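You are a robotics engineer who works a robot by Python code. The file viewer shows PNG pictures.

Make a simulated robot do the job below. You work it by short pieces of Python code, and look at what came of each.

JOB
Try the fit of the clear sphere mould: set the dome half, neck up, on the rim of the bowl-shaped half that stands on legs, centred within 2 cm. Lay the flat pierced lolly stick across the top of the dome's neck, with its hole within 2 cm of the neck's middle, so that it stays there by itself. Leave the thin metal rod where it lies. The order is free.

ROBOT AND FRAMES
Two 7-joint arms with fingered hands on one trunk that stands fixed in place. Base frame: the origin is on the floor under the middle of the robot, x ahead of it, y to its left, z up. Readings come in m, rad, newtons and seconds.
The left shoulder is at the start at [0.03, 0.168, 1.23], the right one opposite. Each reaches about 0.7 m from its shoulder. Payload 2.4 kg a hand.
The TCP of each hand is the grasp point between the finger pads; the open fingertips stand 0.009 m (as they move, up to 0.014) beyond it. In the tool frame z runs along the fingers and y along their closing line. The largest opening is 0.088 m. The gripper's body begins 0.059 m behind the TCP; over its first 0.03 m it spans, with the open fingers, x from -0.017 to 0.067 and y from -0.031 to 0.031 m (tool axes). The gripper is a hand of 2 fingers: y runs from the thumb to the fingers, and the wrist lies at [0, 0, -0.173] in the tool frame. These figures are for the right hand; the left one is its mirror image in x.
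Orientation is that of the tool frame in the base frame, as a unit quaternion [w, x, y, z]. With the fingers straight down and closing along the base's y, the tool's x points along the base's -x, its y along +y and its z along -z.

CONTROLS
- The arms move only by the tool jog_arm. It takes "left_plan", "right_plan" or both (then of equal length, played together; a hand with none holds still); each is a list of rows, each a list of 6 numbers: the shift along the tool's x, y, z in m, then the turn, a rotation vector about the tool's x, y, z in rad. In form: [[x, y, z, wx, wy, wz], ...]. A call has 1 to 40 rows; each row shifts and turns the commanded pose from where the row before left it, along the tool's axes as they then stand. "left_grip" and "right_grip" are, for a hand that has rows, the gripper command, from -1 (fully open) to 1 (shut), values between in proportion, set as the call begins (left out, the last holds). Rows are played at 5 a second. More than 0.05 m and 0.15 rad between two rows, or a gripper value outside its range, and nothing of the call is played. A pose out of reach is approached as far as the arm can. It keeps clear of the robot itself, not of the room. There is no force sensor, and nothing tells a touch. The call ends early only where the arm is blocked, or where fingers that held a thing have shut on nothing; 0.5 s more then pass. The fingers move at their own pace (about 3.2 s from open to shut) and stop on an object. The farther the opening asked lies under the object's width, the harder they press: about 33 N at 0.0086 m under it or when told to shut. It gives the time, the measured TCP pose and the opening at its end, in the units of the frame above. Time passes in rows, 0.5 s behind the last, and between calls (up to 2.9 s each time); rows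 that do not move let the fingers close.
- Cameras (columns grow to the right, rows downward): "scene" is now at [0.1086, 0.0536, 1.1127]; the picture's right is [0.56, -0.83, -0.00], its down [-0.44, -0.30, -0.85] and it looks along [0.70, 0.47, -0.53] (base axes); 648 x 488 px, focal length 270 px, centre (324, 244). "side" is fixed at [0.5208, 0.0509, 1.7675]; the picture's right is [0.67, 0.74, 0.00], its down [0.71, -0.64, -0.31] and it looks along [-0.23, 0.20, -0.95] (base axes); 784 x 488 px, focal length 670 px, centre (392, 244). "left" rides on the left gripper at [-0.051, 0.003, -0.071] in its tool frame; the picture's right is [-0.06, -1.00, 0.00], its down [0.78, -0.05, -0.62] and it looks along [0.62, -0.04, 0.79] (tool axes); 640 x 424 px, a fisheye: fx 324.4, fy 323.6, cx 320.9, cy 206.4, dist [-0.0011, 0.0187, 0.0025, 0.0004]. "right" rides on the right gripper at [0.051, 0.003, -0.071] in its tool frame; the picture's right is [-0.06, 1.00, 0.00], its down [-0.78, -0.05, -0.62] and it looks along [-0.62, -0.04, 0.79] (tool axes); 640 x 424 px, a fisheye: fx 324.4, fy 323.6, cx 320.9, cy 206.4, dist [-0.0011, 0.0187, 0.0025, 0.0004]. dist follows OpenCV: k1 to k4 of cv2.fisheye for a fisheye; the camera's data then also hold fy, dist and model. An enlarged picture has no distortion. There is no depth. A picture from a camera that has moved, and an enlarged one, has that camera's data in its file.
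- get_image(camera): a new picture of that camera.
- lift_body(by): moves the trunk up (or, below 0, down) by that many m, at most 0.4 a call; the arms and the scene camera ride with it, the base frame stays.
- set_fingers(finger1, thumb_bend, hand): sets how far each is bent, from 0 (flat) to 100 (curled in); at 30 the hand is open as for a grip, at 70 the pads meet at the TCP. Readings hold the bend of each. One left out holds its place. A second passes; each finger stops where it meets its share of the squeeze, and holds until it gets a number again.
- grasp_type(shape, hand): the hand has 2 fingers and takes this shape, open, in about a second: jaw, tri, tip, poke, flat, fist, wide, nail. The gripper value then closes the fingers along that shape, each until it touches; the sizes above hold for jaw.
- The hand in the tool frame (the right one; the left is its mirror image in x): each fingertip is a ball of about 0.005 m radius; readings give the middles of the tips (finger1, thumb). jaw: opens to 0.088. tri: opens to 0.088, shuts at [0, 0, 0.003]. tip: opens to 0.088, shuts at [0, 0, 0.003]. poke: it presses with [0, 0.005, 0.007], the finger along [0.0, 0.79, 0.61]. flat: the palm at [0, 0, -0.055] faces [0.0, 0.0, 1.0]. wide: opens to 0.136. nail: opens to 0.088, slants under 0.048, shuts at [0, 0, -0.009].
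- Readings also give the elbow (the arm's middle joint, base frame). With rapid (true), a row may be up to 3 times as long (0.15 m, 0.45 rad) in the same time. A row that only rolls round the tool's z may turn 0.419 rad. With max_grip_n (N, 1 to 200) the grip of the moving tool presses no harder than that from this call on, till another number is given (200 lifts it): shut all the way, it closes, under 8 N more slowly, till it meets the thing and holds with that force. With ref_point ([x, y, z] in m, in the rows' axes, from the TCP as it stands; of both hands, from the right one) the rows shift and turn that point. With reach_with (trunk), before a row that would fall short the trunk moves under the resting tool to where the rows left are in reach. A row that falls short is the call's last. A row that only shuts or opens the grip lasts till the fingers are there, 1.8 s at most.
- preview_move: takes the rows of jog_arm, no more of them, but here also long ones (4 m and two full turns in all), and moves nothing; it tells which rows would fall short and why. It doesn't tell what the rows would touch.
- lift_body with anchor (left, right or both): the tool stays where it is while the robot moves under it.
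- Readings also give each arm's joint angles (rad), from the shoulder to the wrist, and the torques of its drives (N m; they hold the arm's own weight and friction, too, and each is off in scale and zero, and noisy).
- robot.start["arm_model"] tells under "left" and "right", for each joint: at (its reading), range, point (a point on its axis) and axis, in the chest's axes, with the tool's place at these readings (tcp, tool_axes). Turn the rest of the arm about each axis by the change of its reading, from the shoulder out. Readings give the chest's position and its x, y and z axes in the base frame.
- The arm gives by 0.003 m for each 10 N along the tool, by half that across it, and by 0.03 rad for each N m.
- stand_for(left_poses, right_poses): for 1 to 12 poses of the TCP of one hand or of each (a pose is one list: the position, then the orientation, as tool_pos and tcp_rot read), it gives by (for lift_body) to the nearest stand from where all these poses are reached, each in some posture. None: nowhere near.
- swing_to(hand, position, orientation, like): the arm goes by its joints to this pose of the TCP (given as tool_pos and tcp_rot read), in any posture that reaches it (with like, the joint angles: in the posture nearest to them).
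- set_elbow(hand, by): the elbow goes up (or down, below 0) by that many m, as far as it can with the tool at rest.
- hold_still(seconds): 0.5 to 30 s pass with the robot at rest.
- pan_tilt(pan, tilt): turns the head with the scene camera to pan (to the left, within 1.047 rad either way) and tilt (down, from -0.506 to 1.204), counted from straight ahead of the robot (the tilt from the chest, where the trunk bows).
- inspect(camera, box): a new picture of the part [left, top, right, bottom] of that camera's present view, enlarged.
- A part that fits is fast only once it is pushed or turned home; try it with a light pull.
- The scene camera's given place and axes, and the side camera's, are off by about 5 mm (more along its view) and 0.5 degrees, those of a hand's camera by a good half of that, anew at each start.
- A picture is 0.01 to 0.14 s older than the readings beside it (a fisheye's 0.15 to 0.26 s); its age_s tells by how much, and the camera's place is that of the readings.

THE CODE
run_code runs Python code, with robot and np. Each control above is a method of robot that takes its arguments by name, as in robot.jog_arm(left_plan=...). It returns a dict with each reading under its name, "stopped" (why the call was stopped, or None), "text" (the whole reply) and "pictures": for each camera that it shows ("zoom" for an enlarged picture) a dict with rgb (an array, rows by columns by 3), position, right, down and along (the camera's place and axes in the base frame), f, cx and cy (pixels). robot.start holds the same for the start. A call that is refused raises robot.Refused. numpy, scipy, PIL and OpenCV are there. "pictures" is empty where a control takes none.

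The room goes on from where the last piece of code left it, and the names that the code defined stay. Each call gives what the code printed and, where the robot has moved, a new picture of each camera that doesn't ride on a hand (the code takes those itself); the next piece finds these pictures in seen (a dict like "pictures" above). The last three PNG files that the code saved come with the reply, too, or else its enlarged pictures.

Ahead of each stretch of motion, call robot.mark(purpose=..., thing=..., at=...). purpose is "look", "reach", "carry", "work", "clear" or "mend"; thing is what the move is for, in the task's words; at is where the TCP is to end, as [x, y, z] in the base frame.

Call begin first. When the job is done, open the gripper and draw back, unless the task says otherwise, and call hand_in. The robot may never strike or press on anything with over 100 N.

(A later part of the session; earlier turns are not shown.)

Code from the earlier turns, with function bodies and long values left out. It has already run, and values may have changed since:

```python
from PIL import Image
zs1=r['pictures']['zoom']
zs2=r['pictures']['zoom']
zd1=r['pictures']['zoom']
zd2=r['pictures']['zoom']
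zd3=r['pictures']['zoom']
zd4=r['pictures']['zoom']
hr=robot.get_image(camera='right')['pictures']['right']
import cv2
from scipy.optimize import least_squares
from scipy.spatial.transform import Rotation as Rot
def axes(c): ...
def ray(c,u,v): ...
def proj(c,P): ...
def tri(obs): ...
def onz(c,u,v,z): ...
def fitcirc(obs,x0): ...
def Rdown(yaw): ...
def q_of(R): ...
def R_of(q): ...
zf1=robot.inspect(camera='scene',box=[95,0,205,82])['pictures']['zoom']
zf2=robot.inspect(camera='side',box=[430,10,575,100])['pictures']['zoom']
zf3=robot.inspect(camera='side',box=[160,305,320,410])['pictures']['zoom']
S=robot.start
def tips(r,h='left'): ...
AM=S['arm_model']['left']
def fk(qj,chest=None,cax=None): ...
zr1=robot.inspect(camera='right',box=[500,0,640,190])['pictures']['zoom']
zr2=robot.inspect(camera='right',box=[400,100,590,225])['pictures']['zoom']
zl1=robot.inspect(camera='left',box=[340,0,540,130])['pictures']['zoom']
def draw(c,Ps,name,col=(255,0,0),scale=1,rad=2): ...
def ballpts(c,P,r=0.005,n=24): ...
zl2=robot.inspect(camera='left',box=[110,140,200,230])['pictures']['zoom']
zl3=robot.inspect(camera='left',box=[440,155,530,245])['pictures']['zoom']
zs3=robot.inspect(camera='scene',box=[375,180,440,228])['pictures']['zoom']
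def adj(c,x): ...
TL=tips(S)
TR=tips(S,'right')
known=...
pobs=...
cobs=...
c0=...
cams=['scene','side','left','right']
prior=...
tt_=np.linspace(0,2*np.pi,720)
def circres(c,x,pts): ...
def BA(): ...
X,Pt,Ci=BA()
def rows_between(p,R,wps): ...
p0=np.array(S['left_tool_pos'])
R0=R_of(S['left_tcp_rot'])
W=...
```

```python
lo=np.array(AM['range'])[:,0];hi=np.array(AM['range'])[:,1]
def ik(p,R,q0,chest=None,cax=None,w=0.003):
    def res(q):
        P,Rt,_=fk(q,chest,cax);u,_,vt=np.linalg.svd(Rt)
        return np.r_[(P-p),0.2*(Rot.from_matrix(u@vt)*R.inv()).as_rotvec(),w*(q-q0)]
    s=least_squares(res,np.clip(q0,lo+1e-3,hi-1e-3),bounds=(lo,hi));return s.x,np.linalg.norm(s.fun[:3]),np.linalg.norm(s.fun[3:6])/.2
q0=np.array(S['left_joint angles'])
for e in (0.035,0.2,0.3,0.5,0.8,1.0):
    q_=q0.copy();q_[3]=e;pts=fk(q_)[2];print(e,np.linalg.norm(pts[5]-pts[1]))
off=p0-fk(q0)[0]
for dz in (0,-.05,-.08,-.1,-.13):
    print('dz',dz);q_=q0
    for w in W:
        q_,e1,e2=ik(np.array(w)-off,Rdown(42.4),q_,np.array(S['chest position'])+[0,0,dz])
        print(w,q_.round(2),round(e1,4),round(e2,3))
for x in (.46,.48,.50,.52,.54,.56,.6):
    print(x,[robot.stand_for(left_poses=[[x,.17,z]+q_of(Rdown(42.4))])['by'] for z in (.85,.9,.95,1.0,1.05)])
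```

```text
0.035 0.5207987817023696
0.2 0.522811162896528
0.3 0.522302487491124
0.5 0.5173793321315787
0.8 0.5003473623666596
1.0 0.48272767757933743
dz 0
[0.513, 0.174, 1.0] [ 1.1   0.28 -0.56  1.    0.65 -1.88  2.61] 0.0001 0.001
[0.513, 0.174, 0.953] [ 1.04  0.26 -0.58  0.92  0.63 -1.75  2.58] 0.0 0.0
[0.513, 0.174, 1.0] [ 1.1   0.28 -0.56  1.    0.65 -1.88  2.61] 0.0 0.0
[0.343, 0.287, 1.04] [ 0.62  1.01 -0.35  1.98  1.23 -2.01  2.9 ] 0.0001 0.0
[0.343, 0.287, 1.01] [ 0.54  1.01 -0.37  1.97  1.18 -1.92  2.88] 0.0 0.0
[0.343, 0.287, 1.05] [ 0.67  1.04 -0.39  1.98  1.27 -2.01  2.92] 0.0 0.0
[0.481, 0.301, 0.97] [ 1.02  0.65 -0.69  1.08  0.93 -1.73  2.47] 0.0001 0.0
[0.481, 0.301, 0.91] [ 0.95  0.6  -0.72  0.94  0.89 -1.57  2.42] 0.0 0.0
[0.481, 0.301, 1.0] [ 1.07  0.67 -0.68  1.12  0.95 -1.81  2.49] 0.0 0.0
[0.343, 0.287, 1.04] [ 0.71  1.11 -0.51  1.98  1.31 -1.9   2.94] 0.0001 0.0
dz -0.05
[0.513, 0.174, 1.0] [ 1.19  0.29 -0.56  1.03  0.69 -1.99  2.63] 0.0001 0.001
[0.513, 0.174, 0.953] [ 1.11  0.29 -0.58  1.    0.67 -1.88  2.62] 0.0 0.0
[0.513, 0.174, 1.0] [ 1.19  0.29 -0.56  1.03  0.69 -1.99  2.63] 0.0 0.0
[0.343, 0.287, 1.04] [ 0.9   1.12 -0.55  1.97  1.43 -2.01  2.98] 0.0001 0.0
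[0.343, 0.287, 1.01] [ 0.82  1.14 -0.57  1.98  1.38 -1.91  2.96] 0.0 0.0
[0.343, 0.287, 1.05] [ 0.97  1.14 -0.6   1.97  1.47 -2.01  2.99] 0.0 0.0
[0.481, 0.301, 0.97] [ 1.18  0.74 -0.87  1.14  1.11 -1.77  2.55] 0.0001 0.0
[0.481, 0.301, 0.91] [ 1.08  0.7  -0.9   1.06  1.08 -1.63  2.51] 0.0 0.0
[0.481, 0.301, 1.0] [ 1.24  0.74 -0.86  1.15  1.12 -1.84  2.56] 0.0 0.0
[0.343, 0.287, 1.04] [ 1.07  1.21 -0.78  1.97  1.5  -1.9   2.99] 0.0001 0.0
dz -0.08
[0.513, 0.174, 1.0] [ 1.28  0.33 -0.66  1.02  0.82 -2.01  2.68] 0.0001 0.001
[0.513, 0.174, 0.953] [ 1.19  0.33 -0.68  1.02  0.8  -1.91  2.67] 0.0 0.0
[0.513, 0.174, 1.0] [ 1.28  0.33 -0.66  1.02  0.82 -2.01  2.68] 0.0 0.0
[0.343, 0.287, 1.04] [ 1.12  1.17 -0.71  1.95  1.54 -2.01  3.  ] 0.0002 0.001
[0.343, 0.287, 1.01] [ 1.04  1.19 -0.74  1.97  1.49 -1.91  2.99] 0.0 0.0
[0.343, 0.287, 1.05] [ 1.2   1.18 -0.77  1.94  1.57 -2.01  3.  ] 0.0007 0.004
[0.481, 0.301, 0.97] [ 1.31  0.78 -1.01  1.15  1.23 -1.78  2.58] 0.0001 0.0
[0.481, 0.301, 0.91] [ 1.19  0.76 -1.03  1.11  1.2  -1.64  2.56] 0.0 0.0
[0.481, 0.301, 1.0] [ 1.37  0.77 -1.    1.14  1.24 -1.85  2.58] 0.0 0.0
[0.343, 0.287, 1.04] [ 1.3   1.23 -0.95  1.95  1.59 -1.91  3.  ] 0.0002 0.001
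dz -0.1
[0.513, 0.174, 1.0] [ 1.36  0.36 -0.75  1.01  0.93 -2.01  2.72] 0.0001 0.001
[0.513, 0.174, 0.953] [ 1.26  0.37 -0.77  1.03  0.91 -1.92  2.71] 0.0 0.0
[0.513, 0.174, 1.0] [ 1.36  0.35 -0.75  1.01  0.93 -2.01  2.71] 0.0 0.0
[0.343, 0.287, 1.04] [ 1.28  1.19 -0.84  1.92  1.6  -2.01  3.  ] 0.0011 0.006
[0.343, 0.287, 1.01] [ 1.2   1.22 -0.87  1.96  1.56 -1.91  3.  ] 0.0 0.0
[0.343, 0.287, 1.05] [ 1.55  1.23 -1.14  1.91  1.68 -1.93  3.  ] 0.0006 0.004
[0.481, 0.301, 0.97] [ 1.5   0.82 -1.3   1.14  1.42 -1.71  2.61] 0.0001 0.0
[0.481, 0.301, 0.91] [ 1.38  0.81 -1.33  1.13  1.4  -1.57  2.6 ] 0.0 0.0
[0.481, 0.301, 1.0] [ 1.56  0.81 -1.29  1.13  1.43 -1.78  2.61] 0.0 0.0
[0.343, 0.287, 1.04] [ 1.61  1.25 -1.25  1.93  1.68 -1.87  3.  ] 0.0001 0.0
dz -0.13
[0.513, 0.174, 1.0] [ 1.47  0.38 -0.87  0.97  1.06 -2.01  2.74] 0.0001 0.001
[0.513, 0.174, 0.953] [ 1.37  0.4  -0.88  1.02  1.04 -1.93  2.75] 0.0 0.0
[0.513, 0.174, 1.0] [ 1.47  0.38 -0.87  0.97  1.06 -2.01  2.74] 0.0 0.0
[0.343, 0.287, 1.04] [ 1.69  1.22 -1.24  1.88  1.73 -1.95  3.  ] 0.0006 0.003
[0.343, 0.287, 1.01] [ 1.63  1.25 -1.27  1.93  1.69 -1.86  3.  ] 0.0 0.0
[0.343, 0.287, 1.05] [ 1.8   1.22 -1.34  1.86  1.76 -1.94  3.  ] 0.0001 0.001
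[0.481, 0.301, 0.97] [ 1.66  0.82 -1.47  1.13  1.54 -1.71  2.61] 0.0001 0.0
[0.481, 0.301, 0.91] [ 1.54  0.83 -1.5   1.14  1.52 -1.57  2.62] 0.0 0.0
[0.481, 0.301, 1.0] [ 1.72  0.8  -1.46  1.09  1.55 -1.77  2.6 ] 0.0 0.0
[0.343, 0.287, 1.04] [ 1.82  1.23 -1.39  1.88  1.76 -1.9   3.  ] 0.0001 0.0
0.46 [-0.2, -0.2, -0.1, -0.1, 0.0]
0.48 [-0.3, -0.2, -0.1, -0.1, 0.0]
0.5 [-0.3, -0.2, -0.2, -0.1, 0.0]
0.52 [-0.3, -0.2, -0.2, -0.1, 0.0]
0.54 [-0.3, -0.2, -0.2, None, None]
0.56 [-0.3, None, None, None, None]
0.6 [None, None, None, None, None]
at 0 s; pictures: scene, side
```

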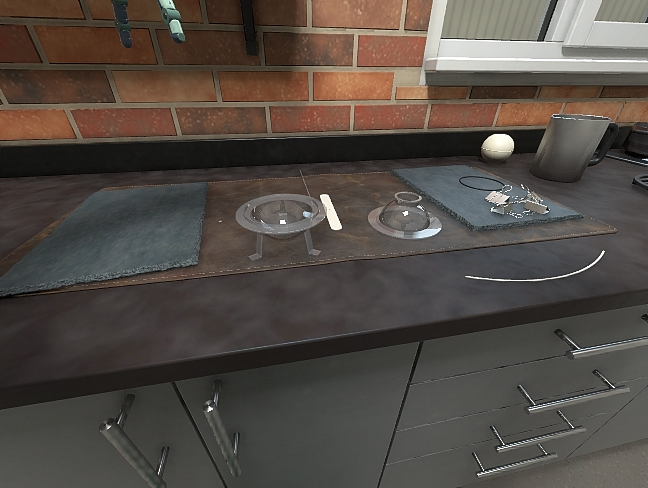

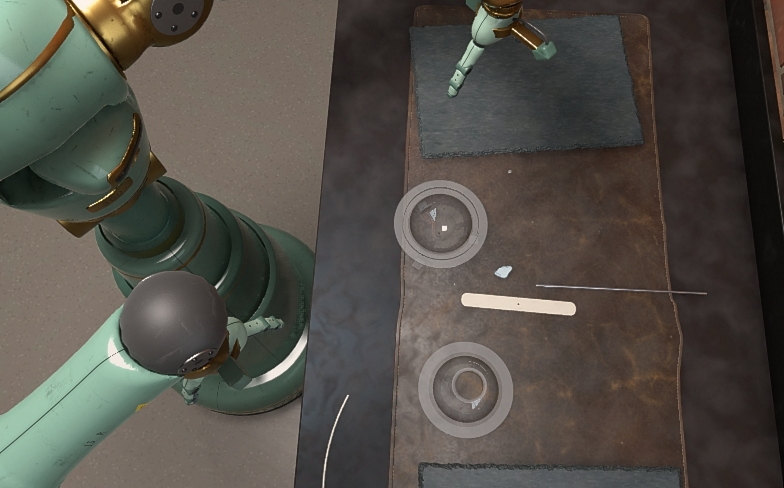

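```python
print(fk(S['right_joint angles'])[0],S['right_tool_pos'])
from scipy.spatial.transform import Slerp
def line(p,R,p2,R2,n):
    sl=Slerp([0,1],Rot.concatenate([R,R2]));return [(np.array(p)+(np.array(p2)-p)*s,sl(s)) for s in np.linspace(0,1,n+1)[1:]]
for tgt,yaw in (([.513,.174,1.0],42.4),([.513,.174,1.0],0),([.481,.301,.91],42.4),([.45,.39,1.0],0),([.513,.174,1.05],0),([.343,.287,1.01],42.4),([.284,.393,.9],0)):
    L=line(p0,R0,tgt,Rdown(yaw),20)
    print(tgt,yaw,robot.preview_move(left_plan=rows_between(p0,R0,L))['text'])
```

```text
[0.3539 0.0009 1.1623] [0.3582, 0.0012, 1.161]
[0.513, 0.174, 1.0] 42.4 left hand would fall short: row 17, 18, 19, 20 (row 17: joint 1, 2 at its end (1 is at the shoulder); short by 0.009 m and 0.017 rad; another posture of the arm reaches the last pose; with reach_with the robot looks for a place from which the rows are in reach)
left fingertips at the last pose, as now bent (base frame): [[0.479, 0.211, 0.997], [0.546, 0.138, 0.997]]
[0.513, 0.174, 1.0] 0 left hand would fall short: row 17, 18, 19, 20 (row 17: joint 1, 2 at its end (1 is at the shoulder); short by 0.008 m and 0.0 rad; another posture of the arm reaches the last pose; with reach_with the robot looks for a place from which the rows are in reach)
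left fingertips at the last pose, as now bent (base frame): [[0.512, 0.224, 0.997], [0.512, 0.125, 0.997]]
[0.481, 0.301, 0.91] 42.4 left hand would fall short: row 17, 18, 19, 20 (row 17: joint 1, 2 at its end (1 is at the shoulder); short by 0.008 m and 0.017 rad; another posture of the arm reaches the last pose; with reach_with the robot looks for a place from which the rows are in reach)
left fingertips at the last pose, as now bent (base frame): [[0.447, 0.338, 0.907], [0.514, 0.265, 0.907]]
[0.45, 0.39, 1.0] 0 every row is in reach
left fingertips at the last pose, as now bent (base frame): [[0.449, 0.44, 0.998], [0.449, 0.341, 0.997]]
[0.513, 0.174, 1.05] 0 left hand would fall short: row 18, 19, 20 (row 18: joint 1, 2 at its end (1 is at the shoulder); short by 0.009 m and 0.0 rad; another posture of the arm reaches the last pose; with reach_with the robot looks for a place from which the rows are in reach)
left fingertips at the last pose, as now bent (base frame): [[0.511, 0.223, 1.047], [0.511, 0.124, 1.047]]
[0.343, 0.287, 1.01] 42.4 every row is in reach
left fingertips at the last pose, as now bent (base frame): [[0.309, 0.323, 1.007], [0.376, 0.25, 1.007]]
[0.284, 0.393, 0.9] 0 every row is in reach
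left fingertips at the last pose, as now bent (base frame): [[0.283, 0.442, 0.898], [0.283, 0.343, 0.897]]
at 0 s; pictures: scene, side
```

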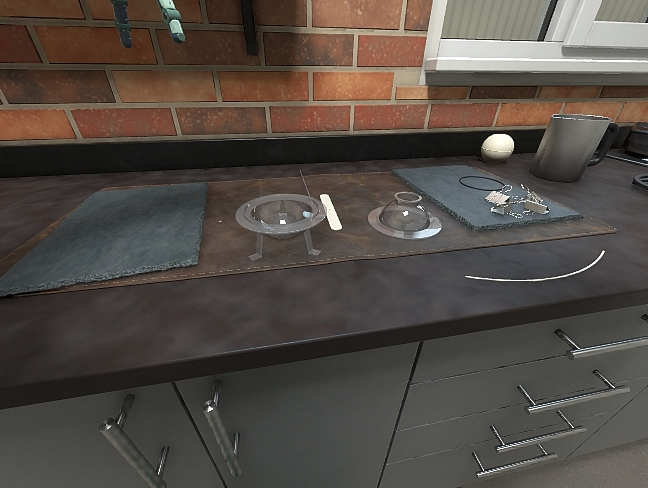

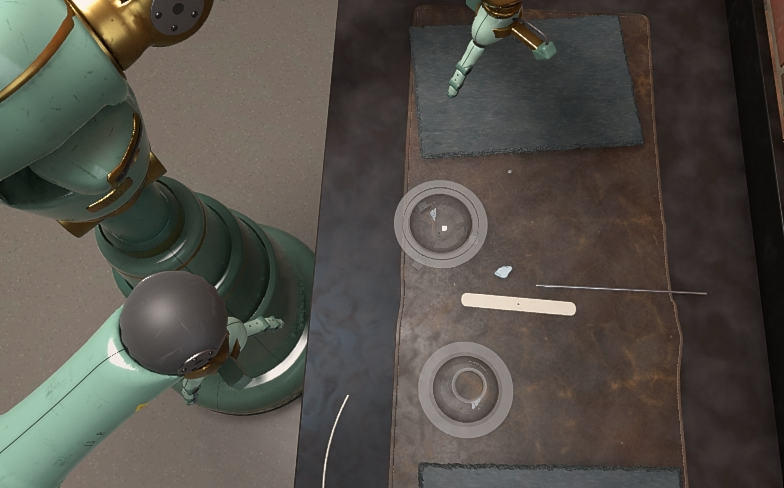

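```python
def pv(wps,n=8,p=None,R=None):
    p=p0 if p is None else p;R=R0 if R is None else R
    L=[];pp,RR=p,R
    for t,y in wps:
        L+=line(pp,RR,t,Rdown(y),n);pp,RR=np.array(t),Rdown(y)
    print(wps,robot.preview_move(left_plan=rows_between(p,R,L))['text'].split('\n')[0])
pv([([.343,.287,1.05],10),([.513,.174,1.0],0),([.513,.174,.95],0)])
pv([([.33,.2,1.05],10),([.513,.174,1.0],0),([.513,.174,.95],0)])
pv([([.45,.39,1.1],10),([.513,.174,1.0],0),([.513,.174,.95],0)])
pv([([.45,.25,1.14],0),([.513,.174,1.0],0),([.513,.174,.95],0)])
pv([([.284,.39,1.0],0),([.513,.174,1.0],0),([.513,.174,.95],0)])
for y in (.17,.3,.39):
  for z in (.9,1.0,1.1):
    pv([([.36,y,z],0),([.56,y,z],0)],n=20)
```

```text
[([0.343, 0.287, 1.05], 10), ([0.513, 0.174, 1.0], 0), ([0.513, 0.174, 0.95], 0)] left hand would fall short: row 14, 15, 16, 18, 20, 22, 23 (row 14: joint 1, 2 at its end (1 is at the shoulder); short by 0.007 m and 0.0 rad; another posture of the arm reaches the last pose; with reach_with the robot looks for a place from which the rows are in reach)
[([0.33, 0.2, 1.05], 10), ([0.513, 0.174, 1.0], 0), ([0.513, 0.174, 0.95], 0)] left hand would fall short: row 14, 15, 16, 18, 20, 22, 23 (row 14: joint 1, 2 at its end (1 is at the shoulder); short by 0.014 m and 0.017 rad; another posture of the arm reaches the last pose; with reach_with the robot looks for a place from which the rows are in reach)
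[([0.45, 0.39, 1.1], 10), ([0.513, 0.174, 1.0], 0), ([0.513, 0.174, 0.95], 0)] left hand would fall short: row 14, 15, 16, 18, 20, 22, 24 (row 14: joint 1, 2 at its end (1 is at the shoulder); short by 0.026 m and 0.017 rad; another posture of the arm reaches the last pose; with reach_with the robot looks for a place from which the rows are in reach)
[([0.45, 0.25, 1.14], 0), ([0.513, 0.174, 1.0], 0), ([0.513, 0.174, 0.95], 0)] left hand would fall short: row 13, 14, 15, 16, 18, 20, 22, 24 (row 13: joint 1, 2 at its end (1 is at the shoulder); short by 0.01 m and 0.0 rad; another posture of the arm reaches the last pose; with reach_with the robot looks for a place from which the rows are in reach)
[([0.284, 0.39, 1.0], 0), ([0.513, 0.174, 1.0], 0), ([0.513, 0.174, 0.95], 0)] every row is in reach
[([0.36, 0.17, 0.9], 0), ([0.56, 0.17, 0.9], 0)] left hand would fall short: row 19, 20, 21, 22, 23, 24, 25, 26, 27, 28, 29, 30, 31, 32, 33, 34, 35, 36, 37, 38, 39, 40 (row 19: joint 1, 2 at its end (1 is at the shoulder); short by 0.008 m and 0.0 rad; the last pose is in reach with the trunk moved by -0.1 m; with reach_with the robot looks for a place from which the rows are in reach)
[([0.36, 0.17, 1.0], 0), ([0.56, 0.17, 1.0], 0)] left hand would fall short: row 28, 29, 30, 31, 32, 33, 34, 35, 36, 37, 38, 39, 40 (row 28: joint 1, 2 at its end (1 is at the shoulder); short by 0.003 m and 0.0 rad; the last pose is in reach with the trunk moved by -0.05 m; with reach_with the robot looks for a place from which the rows are in reach)
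[([0.36, 0.17, 1.1], 0), ([0.56, 0.17, 1.1], 0)] left hand would fall short: row 32, 33, 34, 35, 36, 37, 38, 39, 40 (row 32: joint 1, 2 at its end (1 is at the shoulder); short by 0.005 m and 0.0 rad; no clear posture reaches the last pose from here; it does with the tool turned by [0.0, -0.262, 0.0] rad about the base axes; with reach_with the robot looks for a place from which the rows are in reach)
[([0.36, 0.3, 0.9], 0), ([0.56, 0.3, 0.9], 0)] left hand would fall short: row 24, 25, 26, 27, 28, 29, 30, 31, 32, 33, 34, 35, 36, 37, 38, 39, 40 (row 24: joint 1, 2 at its end (1 is at the shoulder); short by 0.011 m and 0.0 rad; the last pose is in reach with the trunk moved by -0.2 m; with reach_with the robot looks for a place from which the rows are in reach)
[([0.36, 0.3, 1.0], 0), ([0.56, 0.3, 1.0], 0)] left hand would fall short: row 33, 34, 35, 36, 37, 38, 39, 40 (row 33: joint 1, 2 at its end (1 is at the shoulder); short by 0.01 m and 0.0 rad; no clear posture reaches the last pose from here; it does with the tool turned by [0.367, -0.367, 0.0] rad about the base axes; with reach_with the robot looks for a place from which the rows are in reach)
[([0.36, 0.3, 1.1], 0), ([0.56, 0.3, 1.1], 0)] left hand would fall short: row 36, 37, 38, 39, 40 (row 36: joint 1, 2 at its end (1 is at the shoulder); short by 0.009 m and 0.0 rad; no clear posture reaches the last pose from here; it does with the tool turned by [0.367, -0.367, 0.0] rad about the base axes; with reach_with the robot looks for a place from which the rows are in reach)
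[([0.36, 0.39, 0.9], 0), ([0.56, 0.39, 0.9], 0)] left hand would fall short: row 33, 34, 35, 36, 37, 38, 39, 40 (row 33: the arm is stretched; short by 0.011 m and 0.0 rad; no clear posture reaches the last pose from here; with reach_with the robot looks for a place from which the rows are in reach)
[([0.36, 0.39, 1.0], 0), ([0.56, 0.39, 1.0], 0)] left hand would fall short: row 31, 32, 33, 34, 35, 36, 37, 38, 39, 40 (row 31: joint 1, 2 at its end (1 is at the shoulder); short by 0.004 m and 0.0 rad; no clear posture reaches the last pose from here; with reach_with the robot looks for a place from which the rows are in reach)
[([0.36, 0.39, 1.1], 0), ([0.56, 0.39, 1.1], 0)] left hand would fall short: row 34, 35, 36, 37, 38, 39, 40 (row 34: joint 1, 2 at its end (1 is at the shoulder); short by 0.005 m and 0.0 rad; no clear posture reaches the last pose from here; with reach_with the robot looks for a place from which the rows are in reach)
at 0 s; pictures: scene, side
```

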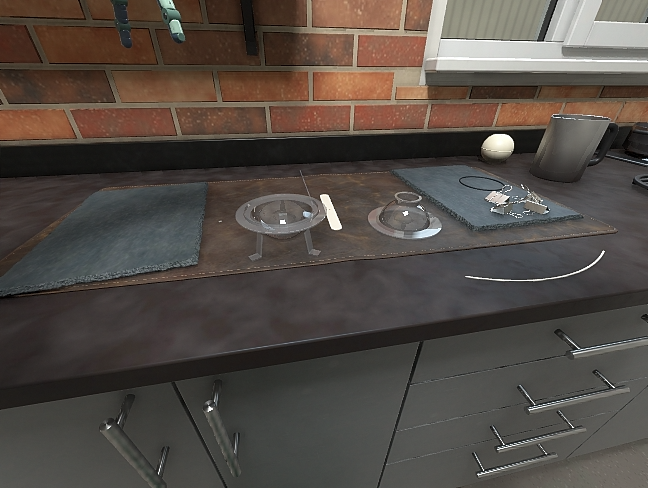

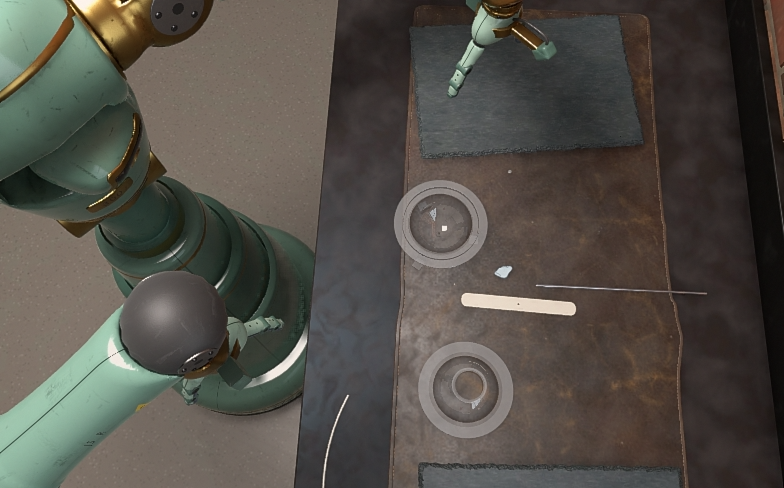

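```python
pre=np.array([.513,.174,1.015])
for j3 in (-.6,-.9,-1.2,-1.5):
    ql,e1,e2=ik(pre-off,Rdown(20),np.array([1.2,.4,j3,1.0,-j3,-1.8,2.3]))
    path=np.array([fk(q0+(ql-q0)*s)[0]+off for s in np.linspace(0,1,6)])
    print(ql.round(2),round(e1,4),fk(ql)[2][3]);print(path.T)
pv([([.284,.39,1.0],0),([.513,.174,1.0],20),([.513,.174,.95],20),([.513,.174,1.0],20),([.343,.287,1.04],20),([.343,.287,1.005],20),([.343,.287,1.05],20),([.481,.301,1.0],42),([.481,.301,.905],42),([.343,.287,1.04],20)],n=4)
```

```text
[ 1.13  0.3  -0.6   1.01  0.71 -1.9   2.24] 0.0 [0.2734 0.233  1.1298]
[[0.2842 0.3211 0.3689 0.4222 0.4724 0.513 ]
 [0.3932 0.4017 0.3767 0.322  0.2497 0.174 ]
 [1.1457 1.0923 1.0403 1.0052 0.996  1.015 ]]
[ 1.22  0.39 -0.85  1.01  0.95 -1.81  2.33] 0.0 [0.2747 0.2506 1.1476]
[[0.2842 0.3208 0.3688 0.4213 0.4705 0.513 ]
 [0.3932 0.394  0.3626 0.3059 0.238  0.174 ]
 [1.1457 1.0898 1.0384 1.0051 0.9968 1.015 ]]
[ 1.32  0.45 -1.11  1.01  1.17 -1.7   2.39] 0.0 [0.2764 0.2632 1.1687]
[[0.2842 0.3213 0.3697 0.4209 0.4686 0.513 ]
 [0.3932 0.3857 0.347  0.2874 0.2243 0.174 ]
 [1.1457 1.0869 1.0358 1.0041 0.9964 1.015 ]]
[ 1.44  0.49 -1.37  1.01  1.38 -1.59  2.43] 0.0 [0.2783 0.2703 1.192 ]
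[[0.2842 0.3224 0.3711 0.4205 0.4661 0.513 ]
 [0.3932 0.3766 0.3291 0.2657 0.2081 0.174 ]
 [1.1457 1.0833 1.0322 1.0019 0.9947 1.015 ]]
[([0.284, 0.39, 1.0], 0), ([0.513, 0.174, 1.0], 20), ([0.513, 0.174, 0.95], 20), ([0.513, 0.174, 1.0], 20), ([0.343, 0.287, 1.04], 20), ([0.343, 0.287, 1.005], 20), ([0.343, 0.287, 1.05], 20), ([0.481, 0.301, 1.0], 42), ([0.481, 0.301, 0.905], 42), ([0.343, 0.287, 1.04], 20)] every row is in reach
at 0 s; pictures: scene, side
```

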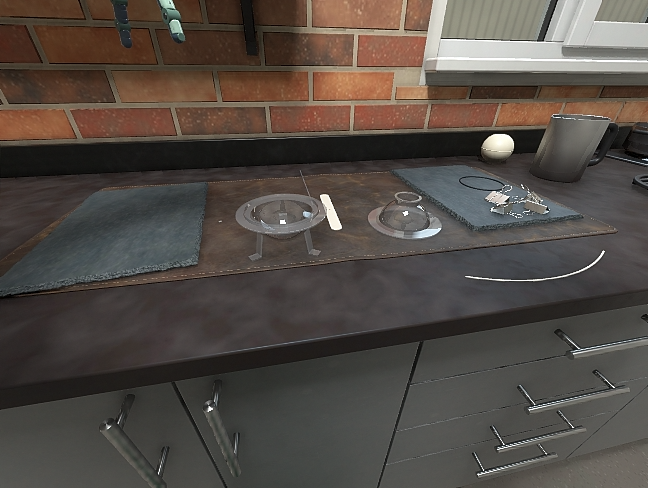

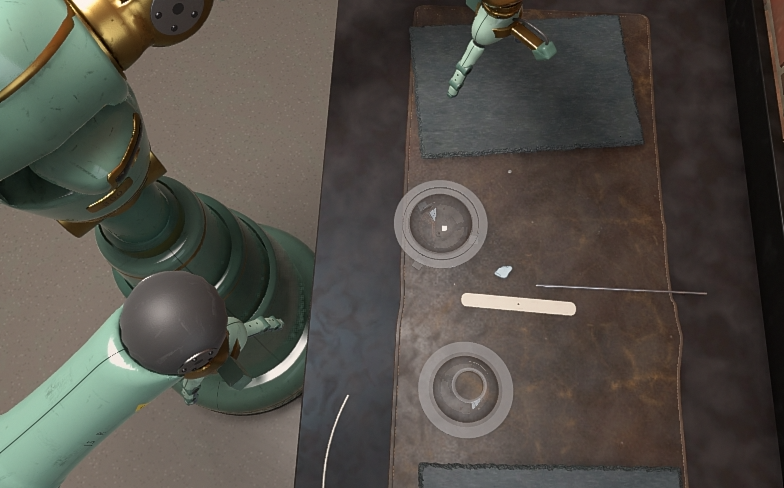

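```python
pre=np.array([.513,.174,1.02])
robot.mark(purpose='reach',thing='dome half',at=[.513,.174,.953])
r=robot.swing_to(hand='left',position=pre.tolist(),orientation=q_of(Rdown(20)),like=[1.32,.45,-1.11,1.01,1.17,-1.7,2.39])
print(r['text'])
r1=r
h1=robot.get_image(camera='left')['pictures']['left']
def circ(x,n=36): t=np.linspace(0,2*np.pi,n,endpoint=False);return np.c_[x[0]+x[3]*np.cos(t),x[1]+x[3]*np.sin(t),np.full(n,x[2])]
draw(adj(h1,X['left']),np.vstack([circ(Ci['lip']),circ(Ci['dome']),circ(Ci['bowl'])]+list(Pt.values())),'a.png',scale=2,rad=1)
```

```text
clock: 2.9
left_tool_pos: [0.5135, 0.1748, 1.0197]
left_tcp_rot: [0.0, -0.174, 0.985, -0.001]
left_finger_gap: 0.0878
left_shape: jaw
left_bend: [30.0, 30.0]
left_fingertips: [[-0.0005, 0.0486, 0.0033], [-0.0001, -0.0496, 0.0032]]
left_joint angles: [1.333, 0.468, -1.124, 1.035, 1.19, -1.703, 2.403]
left_joint torques: [9.46, 1.22, 2.21, 1.35, 0.03, -0.05, 0.05]
left_elbow: [0.2762, 0.2685, 1.1723]
right_tool_pos: [0.358, -0.0, 1.1607]
right_tcp_rot: [0.0, -0.001, 1.0, -0.001]
right_finger_gap: 0.0878
right_shape: jaw
right_bend: [30.0, 30.0]
right_fingertips: [[-0.0003, 0.0495, 0.0038], [-0.0003, -0.0498, 0.0035]]
right_joint angles: [1.56, 0.286, -1.117, 1.737, 1.592, -2.014, -0.129]
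right_joint torques: [9.74, 0.5, 3.69, -0.3, -0.12, 0.0, -0.02]
right_elbow: [0.2971, -0.2218, 1.227]
trunk travel left (down, up): [-0.459, 0.39]
chest position: [0.0152, 0.0002, 1.2295]
chest axes: [[0.9989, -0.0001, -0.0458], [0.0, 1.0, -0.0006], [0.0458, 0.0006, 0.9989]]
head pan, tilt: [0.593, 0.557]
at 3 s; pictures: scene, side, a.png
```

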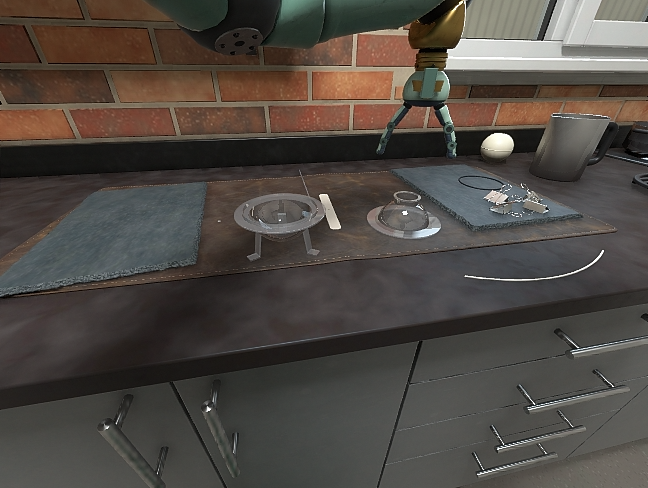

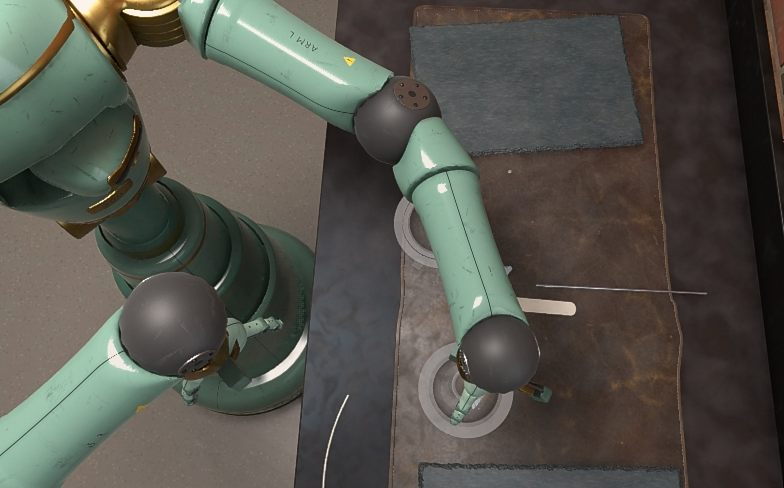

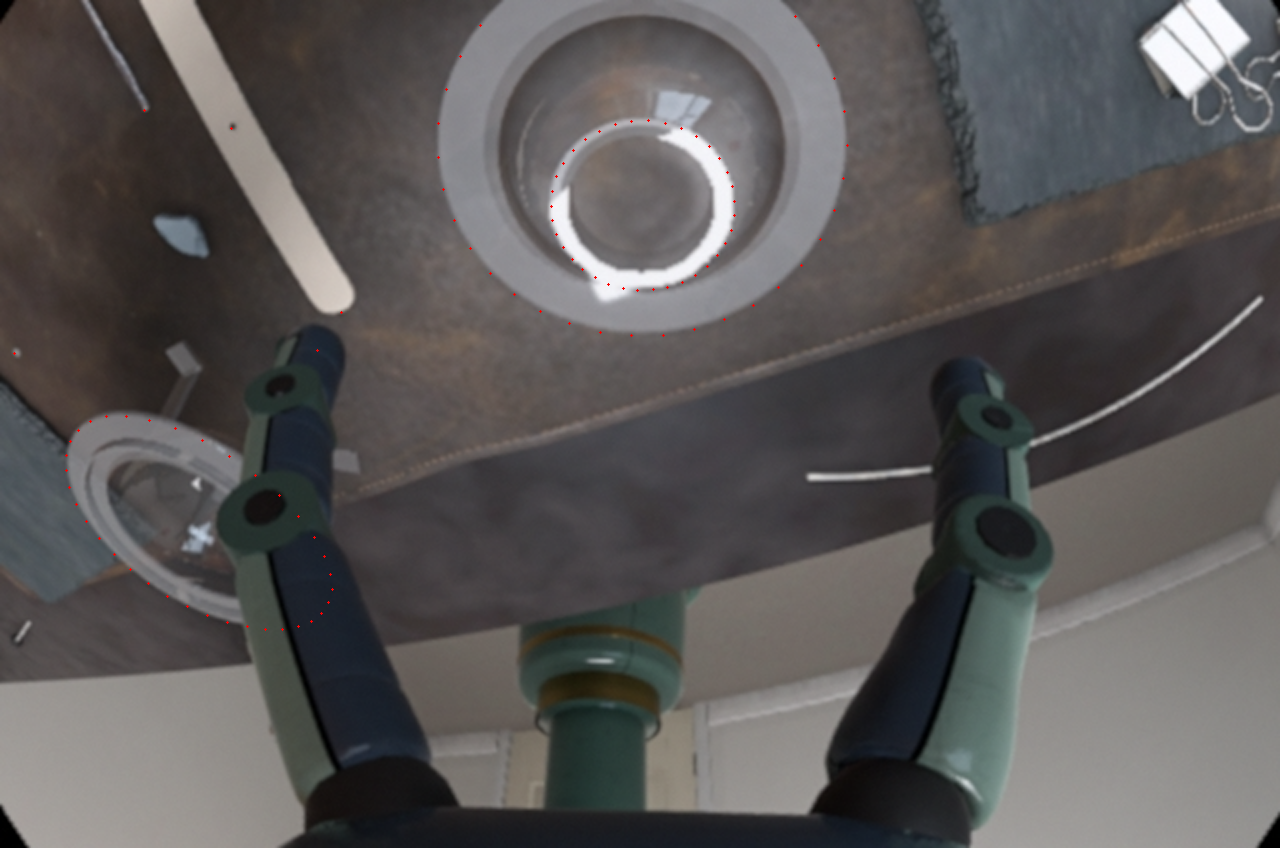

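```python
z1=robot.inspect(camera='left',box=[200,0,440,180])['pictures']['zoom']
z2=robot.inspect(camera='scene',box=[350,135,480,245])['pictures']['zoom']
draw(adj(z1,X['left']),np.vstack([circ(Ci['lip']),circ(Ci['dome'])]),'a.png',scale=1.5,rad=1)
c=adj(z2,X['scene']);draw(c,np.vstack([circ(Ci['lip']),circ(Ci['dome']),ballpts(c,tips(r1))]),'b.png',scale=2,rad=1)
pc=np.array(r1['left_tool_pos']);Rc=R_of(r1['left_tcp_rot'])
pv([([.513,.174,.953],20),([.513,.174,1.0],20),([.343,.287,1.04],20),([.343,.287,1.005],20),([.343,.287,1.05],20),([.481,.301,1.0],42),([.481,.301,.905],42),([.481,.301,1.0],42),([.343,.287,1.04],20),([.343,.287,1.0],20)],n=4,p=pc,R=Rc)
```

```text
[([0.513, 0.174, 0.953], 20), ([0.513, 0.174, 1.0], 20), ([0.343, 0.287, 1.04], 20), ([0.343, 0.287, 1.005], 20), ([0.343, 0.287, 1.05], 20), ([0.481, 0.301, 1.0], 42), ([0.481, 0.301, 0.905], 42), ([0.481, 0.301, 1.0], 42), ([0.343, 0.287, 1.04], 20), ([0.343, 0.287, 1.0], 20)] every row is in reach
at 3 s; pictures: scene, side, a.png, b.png
```

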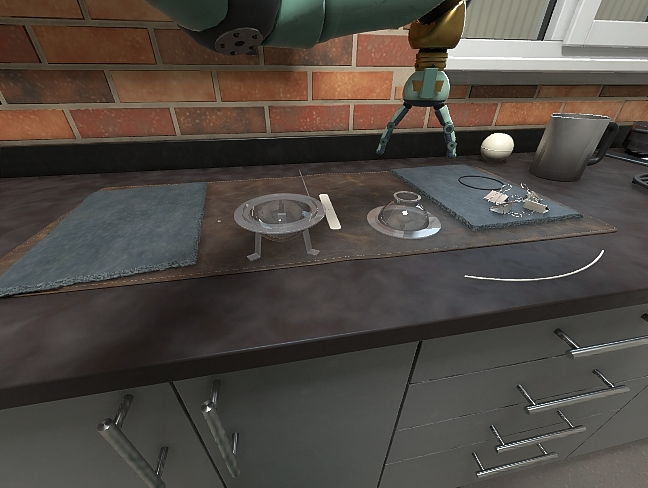

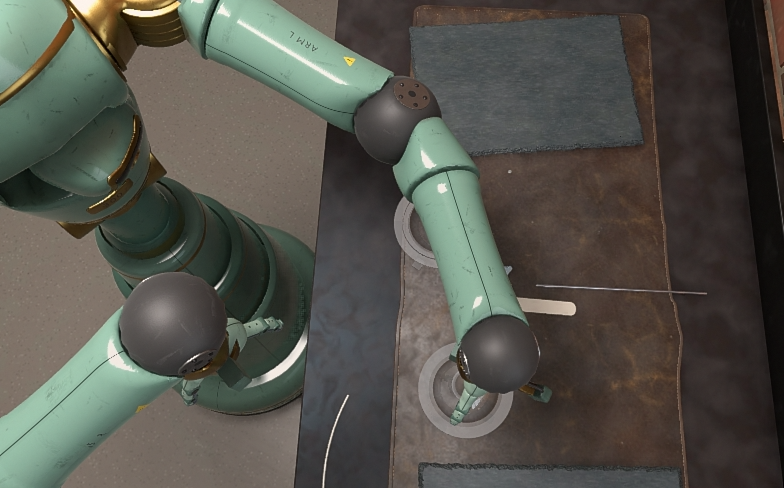

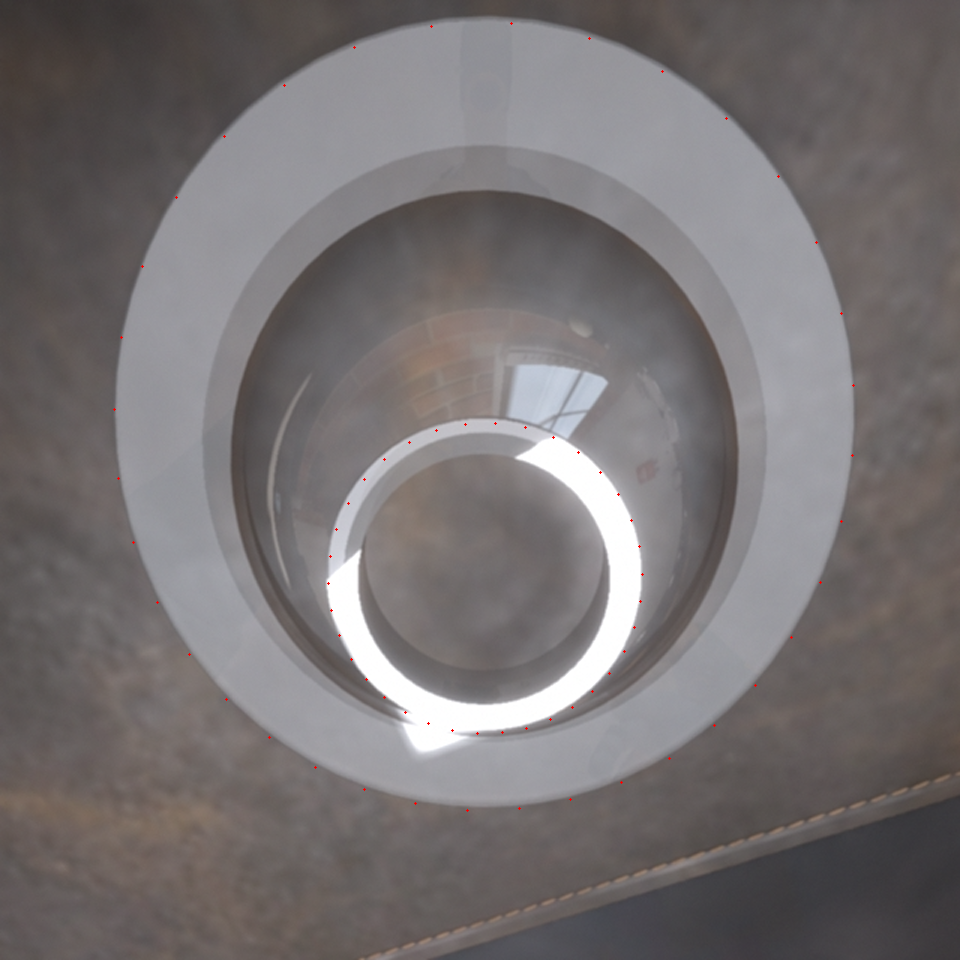

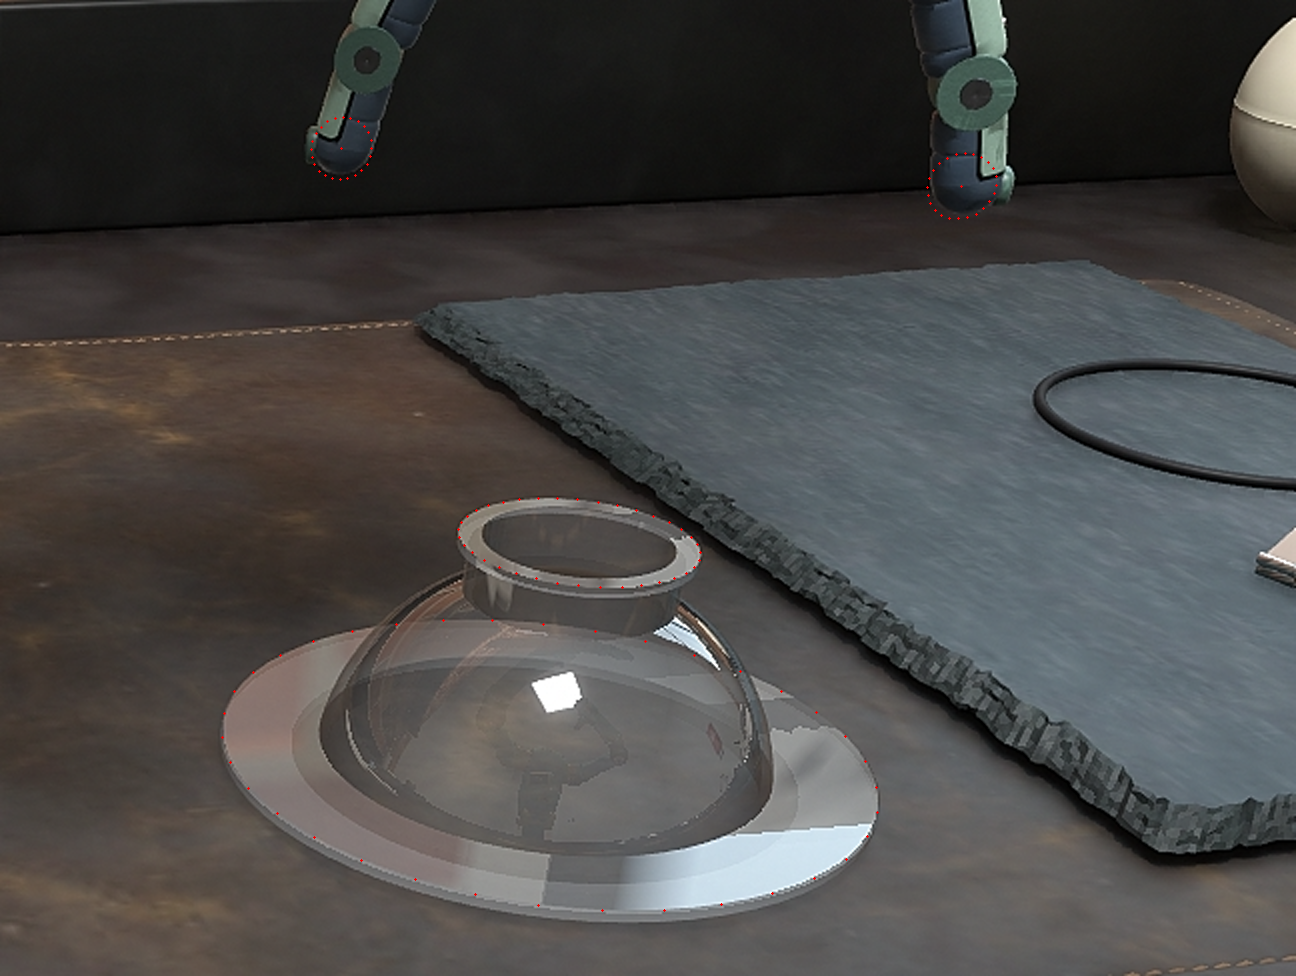

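```python
T1=tips(r1)
known+=[('scene',z2,341/2,146/2,T1[0],.0004),('scene',z2,963/2,182/2,T1[1],.0004)]
cobs['dome']+=[('left',z1,[(116/1.5,410/1.5),(485/1.5,16/1.5),(854/1.5,415/1.5),(485/1.5,805/1.5)]),('scene',z2,[(111,366),(439,400),(320,455.5),(176,315.5)])]
cobs['lip']+=[('left',z1,[(328/1.5,575/1.5),(485/1.5,418/1.5),(642/1.5,575/1.5),(485/1.5,731/1.5)]),('scene',z2,[(229,265),(351,279),(276,249),(305,294)])]
pobs['hole'].append(('left',h1,233/2,126/2));pobs['dot2'].append(('left',h1,17/2,352/2));pobs['snear'].append(('left',h1,342/2,311/2));pobs['rodnear'].append(('left',h1,146/2,109/2))
X,Pt,Ci=BA()
cmd={'p':np.array(r1['left_tool_pos']),'R':R_of(r1['left_tcp_rot'])}
def go(L,grip=None,**kw):
    rows=rows_between(cmd['p'],cmd['R'],L)
    a=dict(left_plan=rows,**kw)
    if grip is not None:a['left_grip']=float(grip)
    r=robot.jog_arm(**a)
    cmd['p'],cmd['R']=np.array(L[-1][0],float),L[-1][1]
    show(r);return r
def show(r):
    print('stopped',r['stopped'],'t',r['clock'],'pos',r['left_tool_pos'],'cmd',cmd['p'],'rot err',(R_of(r['left_tcp_rot'])*cmd['R'].inv()).as_rotvec())
    print('gap',r['left_finger_gap'],r['left_bend'],r['left_fingertips'],'\ntips',tips(r).ravel(),'\nq',r['left_joint angles'],r['left_joint torques'])
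def ease(p2,R2,n):
    p,R=cmd['p'],cmd['R'];sl=Slerp([0,1],Rot.concatenate([R,R2]))
    return [(p+(np.array(p2)-p)*s,sl(s)) for s in (1-np.cos(np.linspace(0,np.pi,n+1)[1:]))/2]
def gv(o): return 1-2*o/0.088
N=Ci['lip']
r2=go(ease([N[0],N[1],N[2]+0.0035],Rdown(20),7),grip=gv(.054))
z3=robot.inspect(camera='scene',box=[365,165,450,229])['pictures']['zoom']
z4=robot.inspect(camera='left',box=[180,80,460,300])['pictures']['zoom']
c=adj(z3,X['scene']);draw(c,np.vstack([circ(Ci['lip']),ballpts(c,tips(r2))]),'b.png',scale=1.5,rad=1)
c=adj(z4,X['left']);draw(c,np.vstack([circ(Ci['lip']),ballpts(c,tips(r2))]),'a.png',scale=1.5,rad=1)
```

```text
rms 0.4665581048167307 3.40525768000813
scene [-0.0047  0.0001 -0.0025  0.001  -0.004  -0.008 ]
side [-0.0019 -0.0036  0.0014 -0.0001 -0.0045  0.0017]
left [ 0.0002  0.0002 -0.0009 -0.0006 -0.0021  0.0011]
right [ 0.0016  0.003   0.0034 -0.0001  0.0024 -0.0012]
hole [0.4814 0.3014 0.9062] [0.0006 0.0006 0.0008]
dot [0.4057 0.2582 0.9051] [0.0007 0.0007 0.0009]
dot2 [0.34   0.428  0.9047] [0.0007 0.0009 0.0009]
rodfar [0.6372 0.4948 0.9068] [0.0012 0.0013 0.0016]
rodnear [0.4798 0.337  0.9075] [0.0007 0.0009 0.0012]
sfar [0.5364 0.3516 0.9064] [0.0009 0.0009 0.0011]
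snear [0.4263 0.2509 0.906 ] [0.0006 0.0006 0.0007]
bowl [0.3431 0.287  0.9611 0.0598] [0.0005 0.0005 0.0005]
ring [0.3432 0.2872 0.964  0.048 ] [0.0006 0.0007 0.0011]
dome [0.5137 0.1743 0.909  0.0596] [0.0005 0.0004 0.0005]
lip [0.5134 0.1741 0.9508 0.021 ] [0.0005 0.0004 0.0005]
stopped None t 4.6 pos [0.5132, 0.1727, 0.9534] cmd [0.5134 0.1741 0.9543] rot err [-0.002  -0.0003  0.0006]
gap 0.0536 [46.0, 46.0] [[-0.0003, 0.0318, 0.004], [-0.0002, -0.0326, 0.0025]] 
tips [0.5026 0.2027 0.9493 0.5246 0.1421 0.951 ] 
q [1.222, 0.426, -1.138, 0.944, 1.133, -1.562, 2.358] [9.51, 1.27, 1.78, 1.3, -0.01, 0.03, 0.02]
at 5 s; pictures: scene, side, b.png, a.png
```

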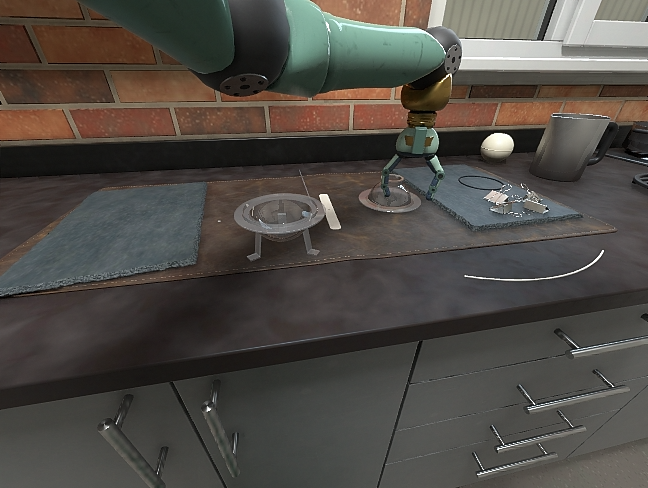

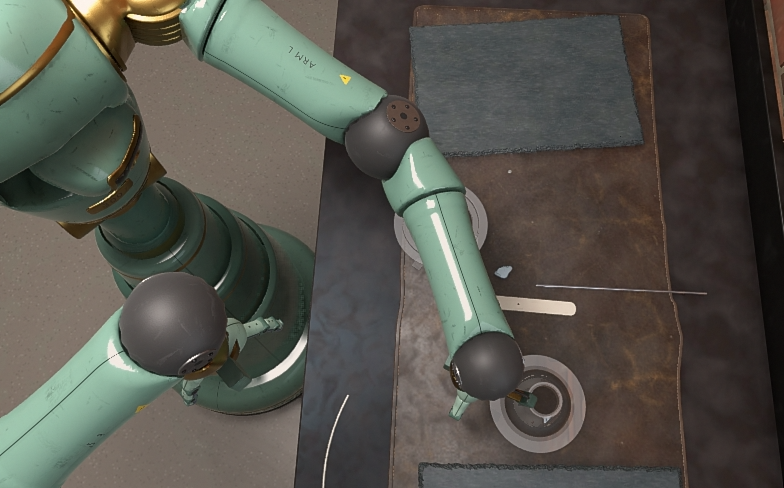

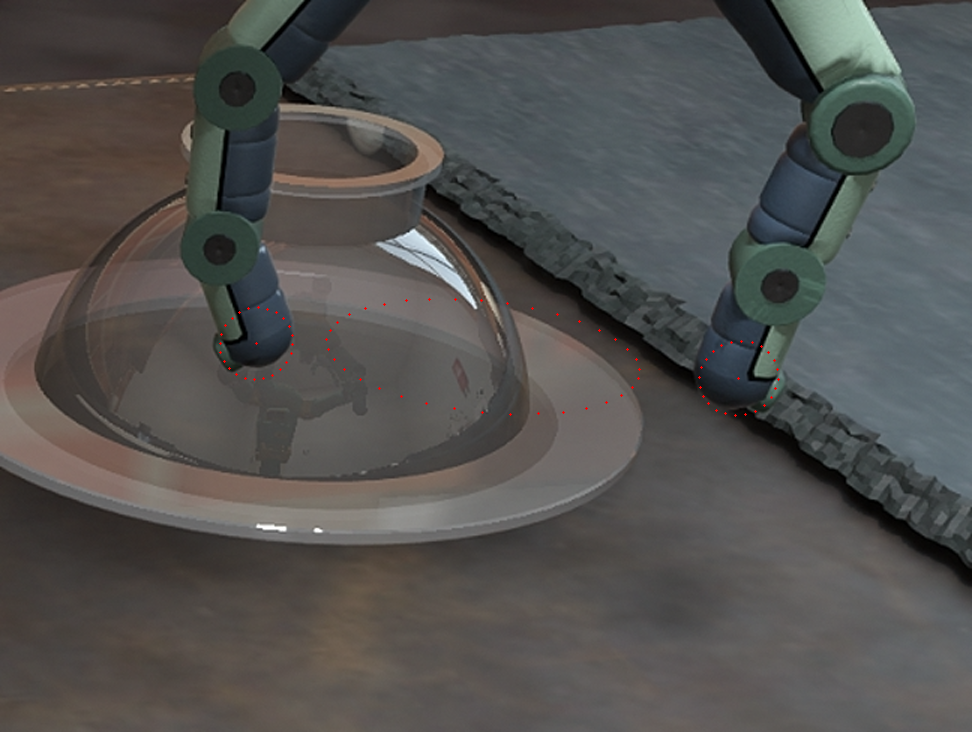

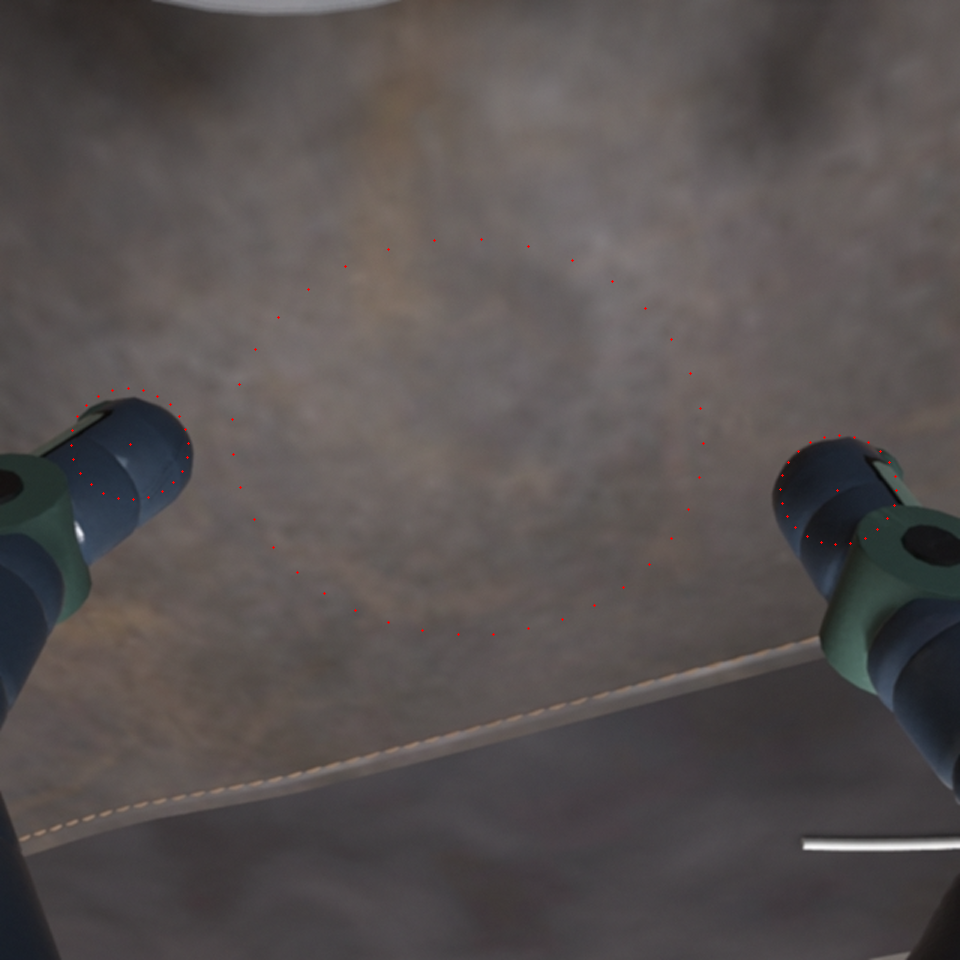

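```python
print(r2['text'])
r=robot.inspect(camera='scene',box=[340,155,460,245]);z5=r['pictures']['zoom'];print(r['text'])
z6=robot.inspect(camera='side',box=[440,330,640,470])['pictures']['zoom']
z7=robot.inspect(camera='right',box=[420,130,600,280])['pictures']['zoom']
```

```text
clock: 4.6
left_tool_pos: [0.5132, 0.1727, 0.9534]
left_tcp_rot: [0.0, -0.174, 0.985, -0.001]
left_finger_gap: 0.0536
left_shape: jaw
left_bend: [46.0, 46.0]
left_fingertips: [[-0.0003, 0.0318, 0.004], [-0.0002, -0.0326, 0.0025]]
left_joint angles: [1.222, 0.426, -1.138, 0.944, 1.133, -1.562, 2.358]
left_joint torques: [9.51, 1.27, 1.78, 1.3, -0.01, 0.03, 0.02]
left_elbow: [0.2762, 0.2555, 1.1407]
right_tool_pos: [0.358, -0.0001, 1.1607]
right_tcp_rot: [0.0, -0.001, 1.0, -0.001]
right_finger_gap: 0.0878
right_shape: jaw
right_bend: [30.0, 30.0]
right_fingertips: [[-0.0003, 0.0495, 0.0038], [-0.0003, -0.0498, 0.0035]]
right_joint angles: [1.56, 0.286, -1.117, 1.737, 1.592, -2.014, -0.129]
right_joint torques: [9.74, 0.65, 3.62, -0.26, -0.08, -0.01, 0.01]
right_elbow: [0.2971, -0.2218, 1.227]
left joints allow a turn about the tool's z of: [5.411, -0.698]
trunk travel left (down, up): [-0.459, 0.39]
chest position: [0.0152, 0.0001, 1.2295]
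chest axes: [[0.9989, 0.0, -0.0458], [0.0, 1.0, -0.0005], [0.0458, 0.0005, 0.9989]]
head pan, tilt: [0.593, 0.557]
5.40 times; it has an f, cx and cy of its own
at 5 s; pictures: 128_zoom.png, 129_zoom.png, 130_zoom.png
```

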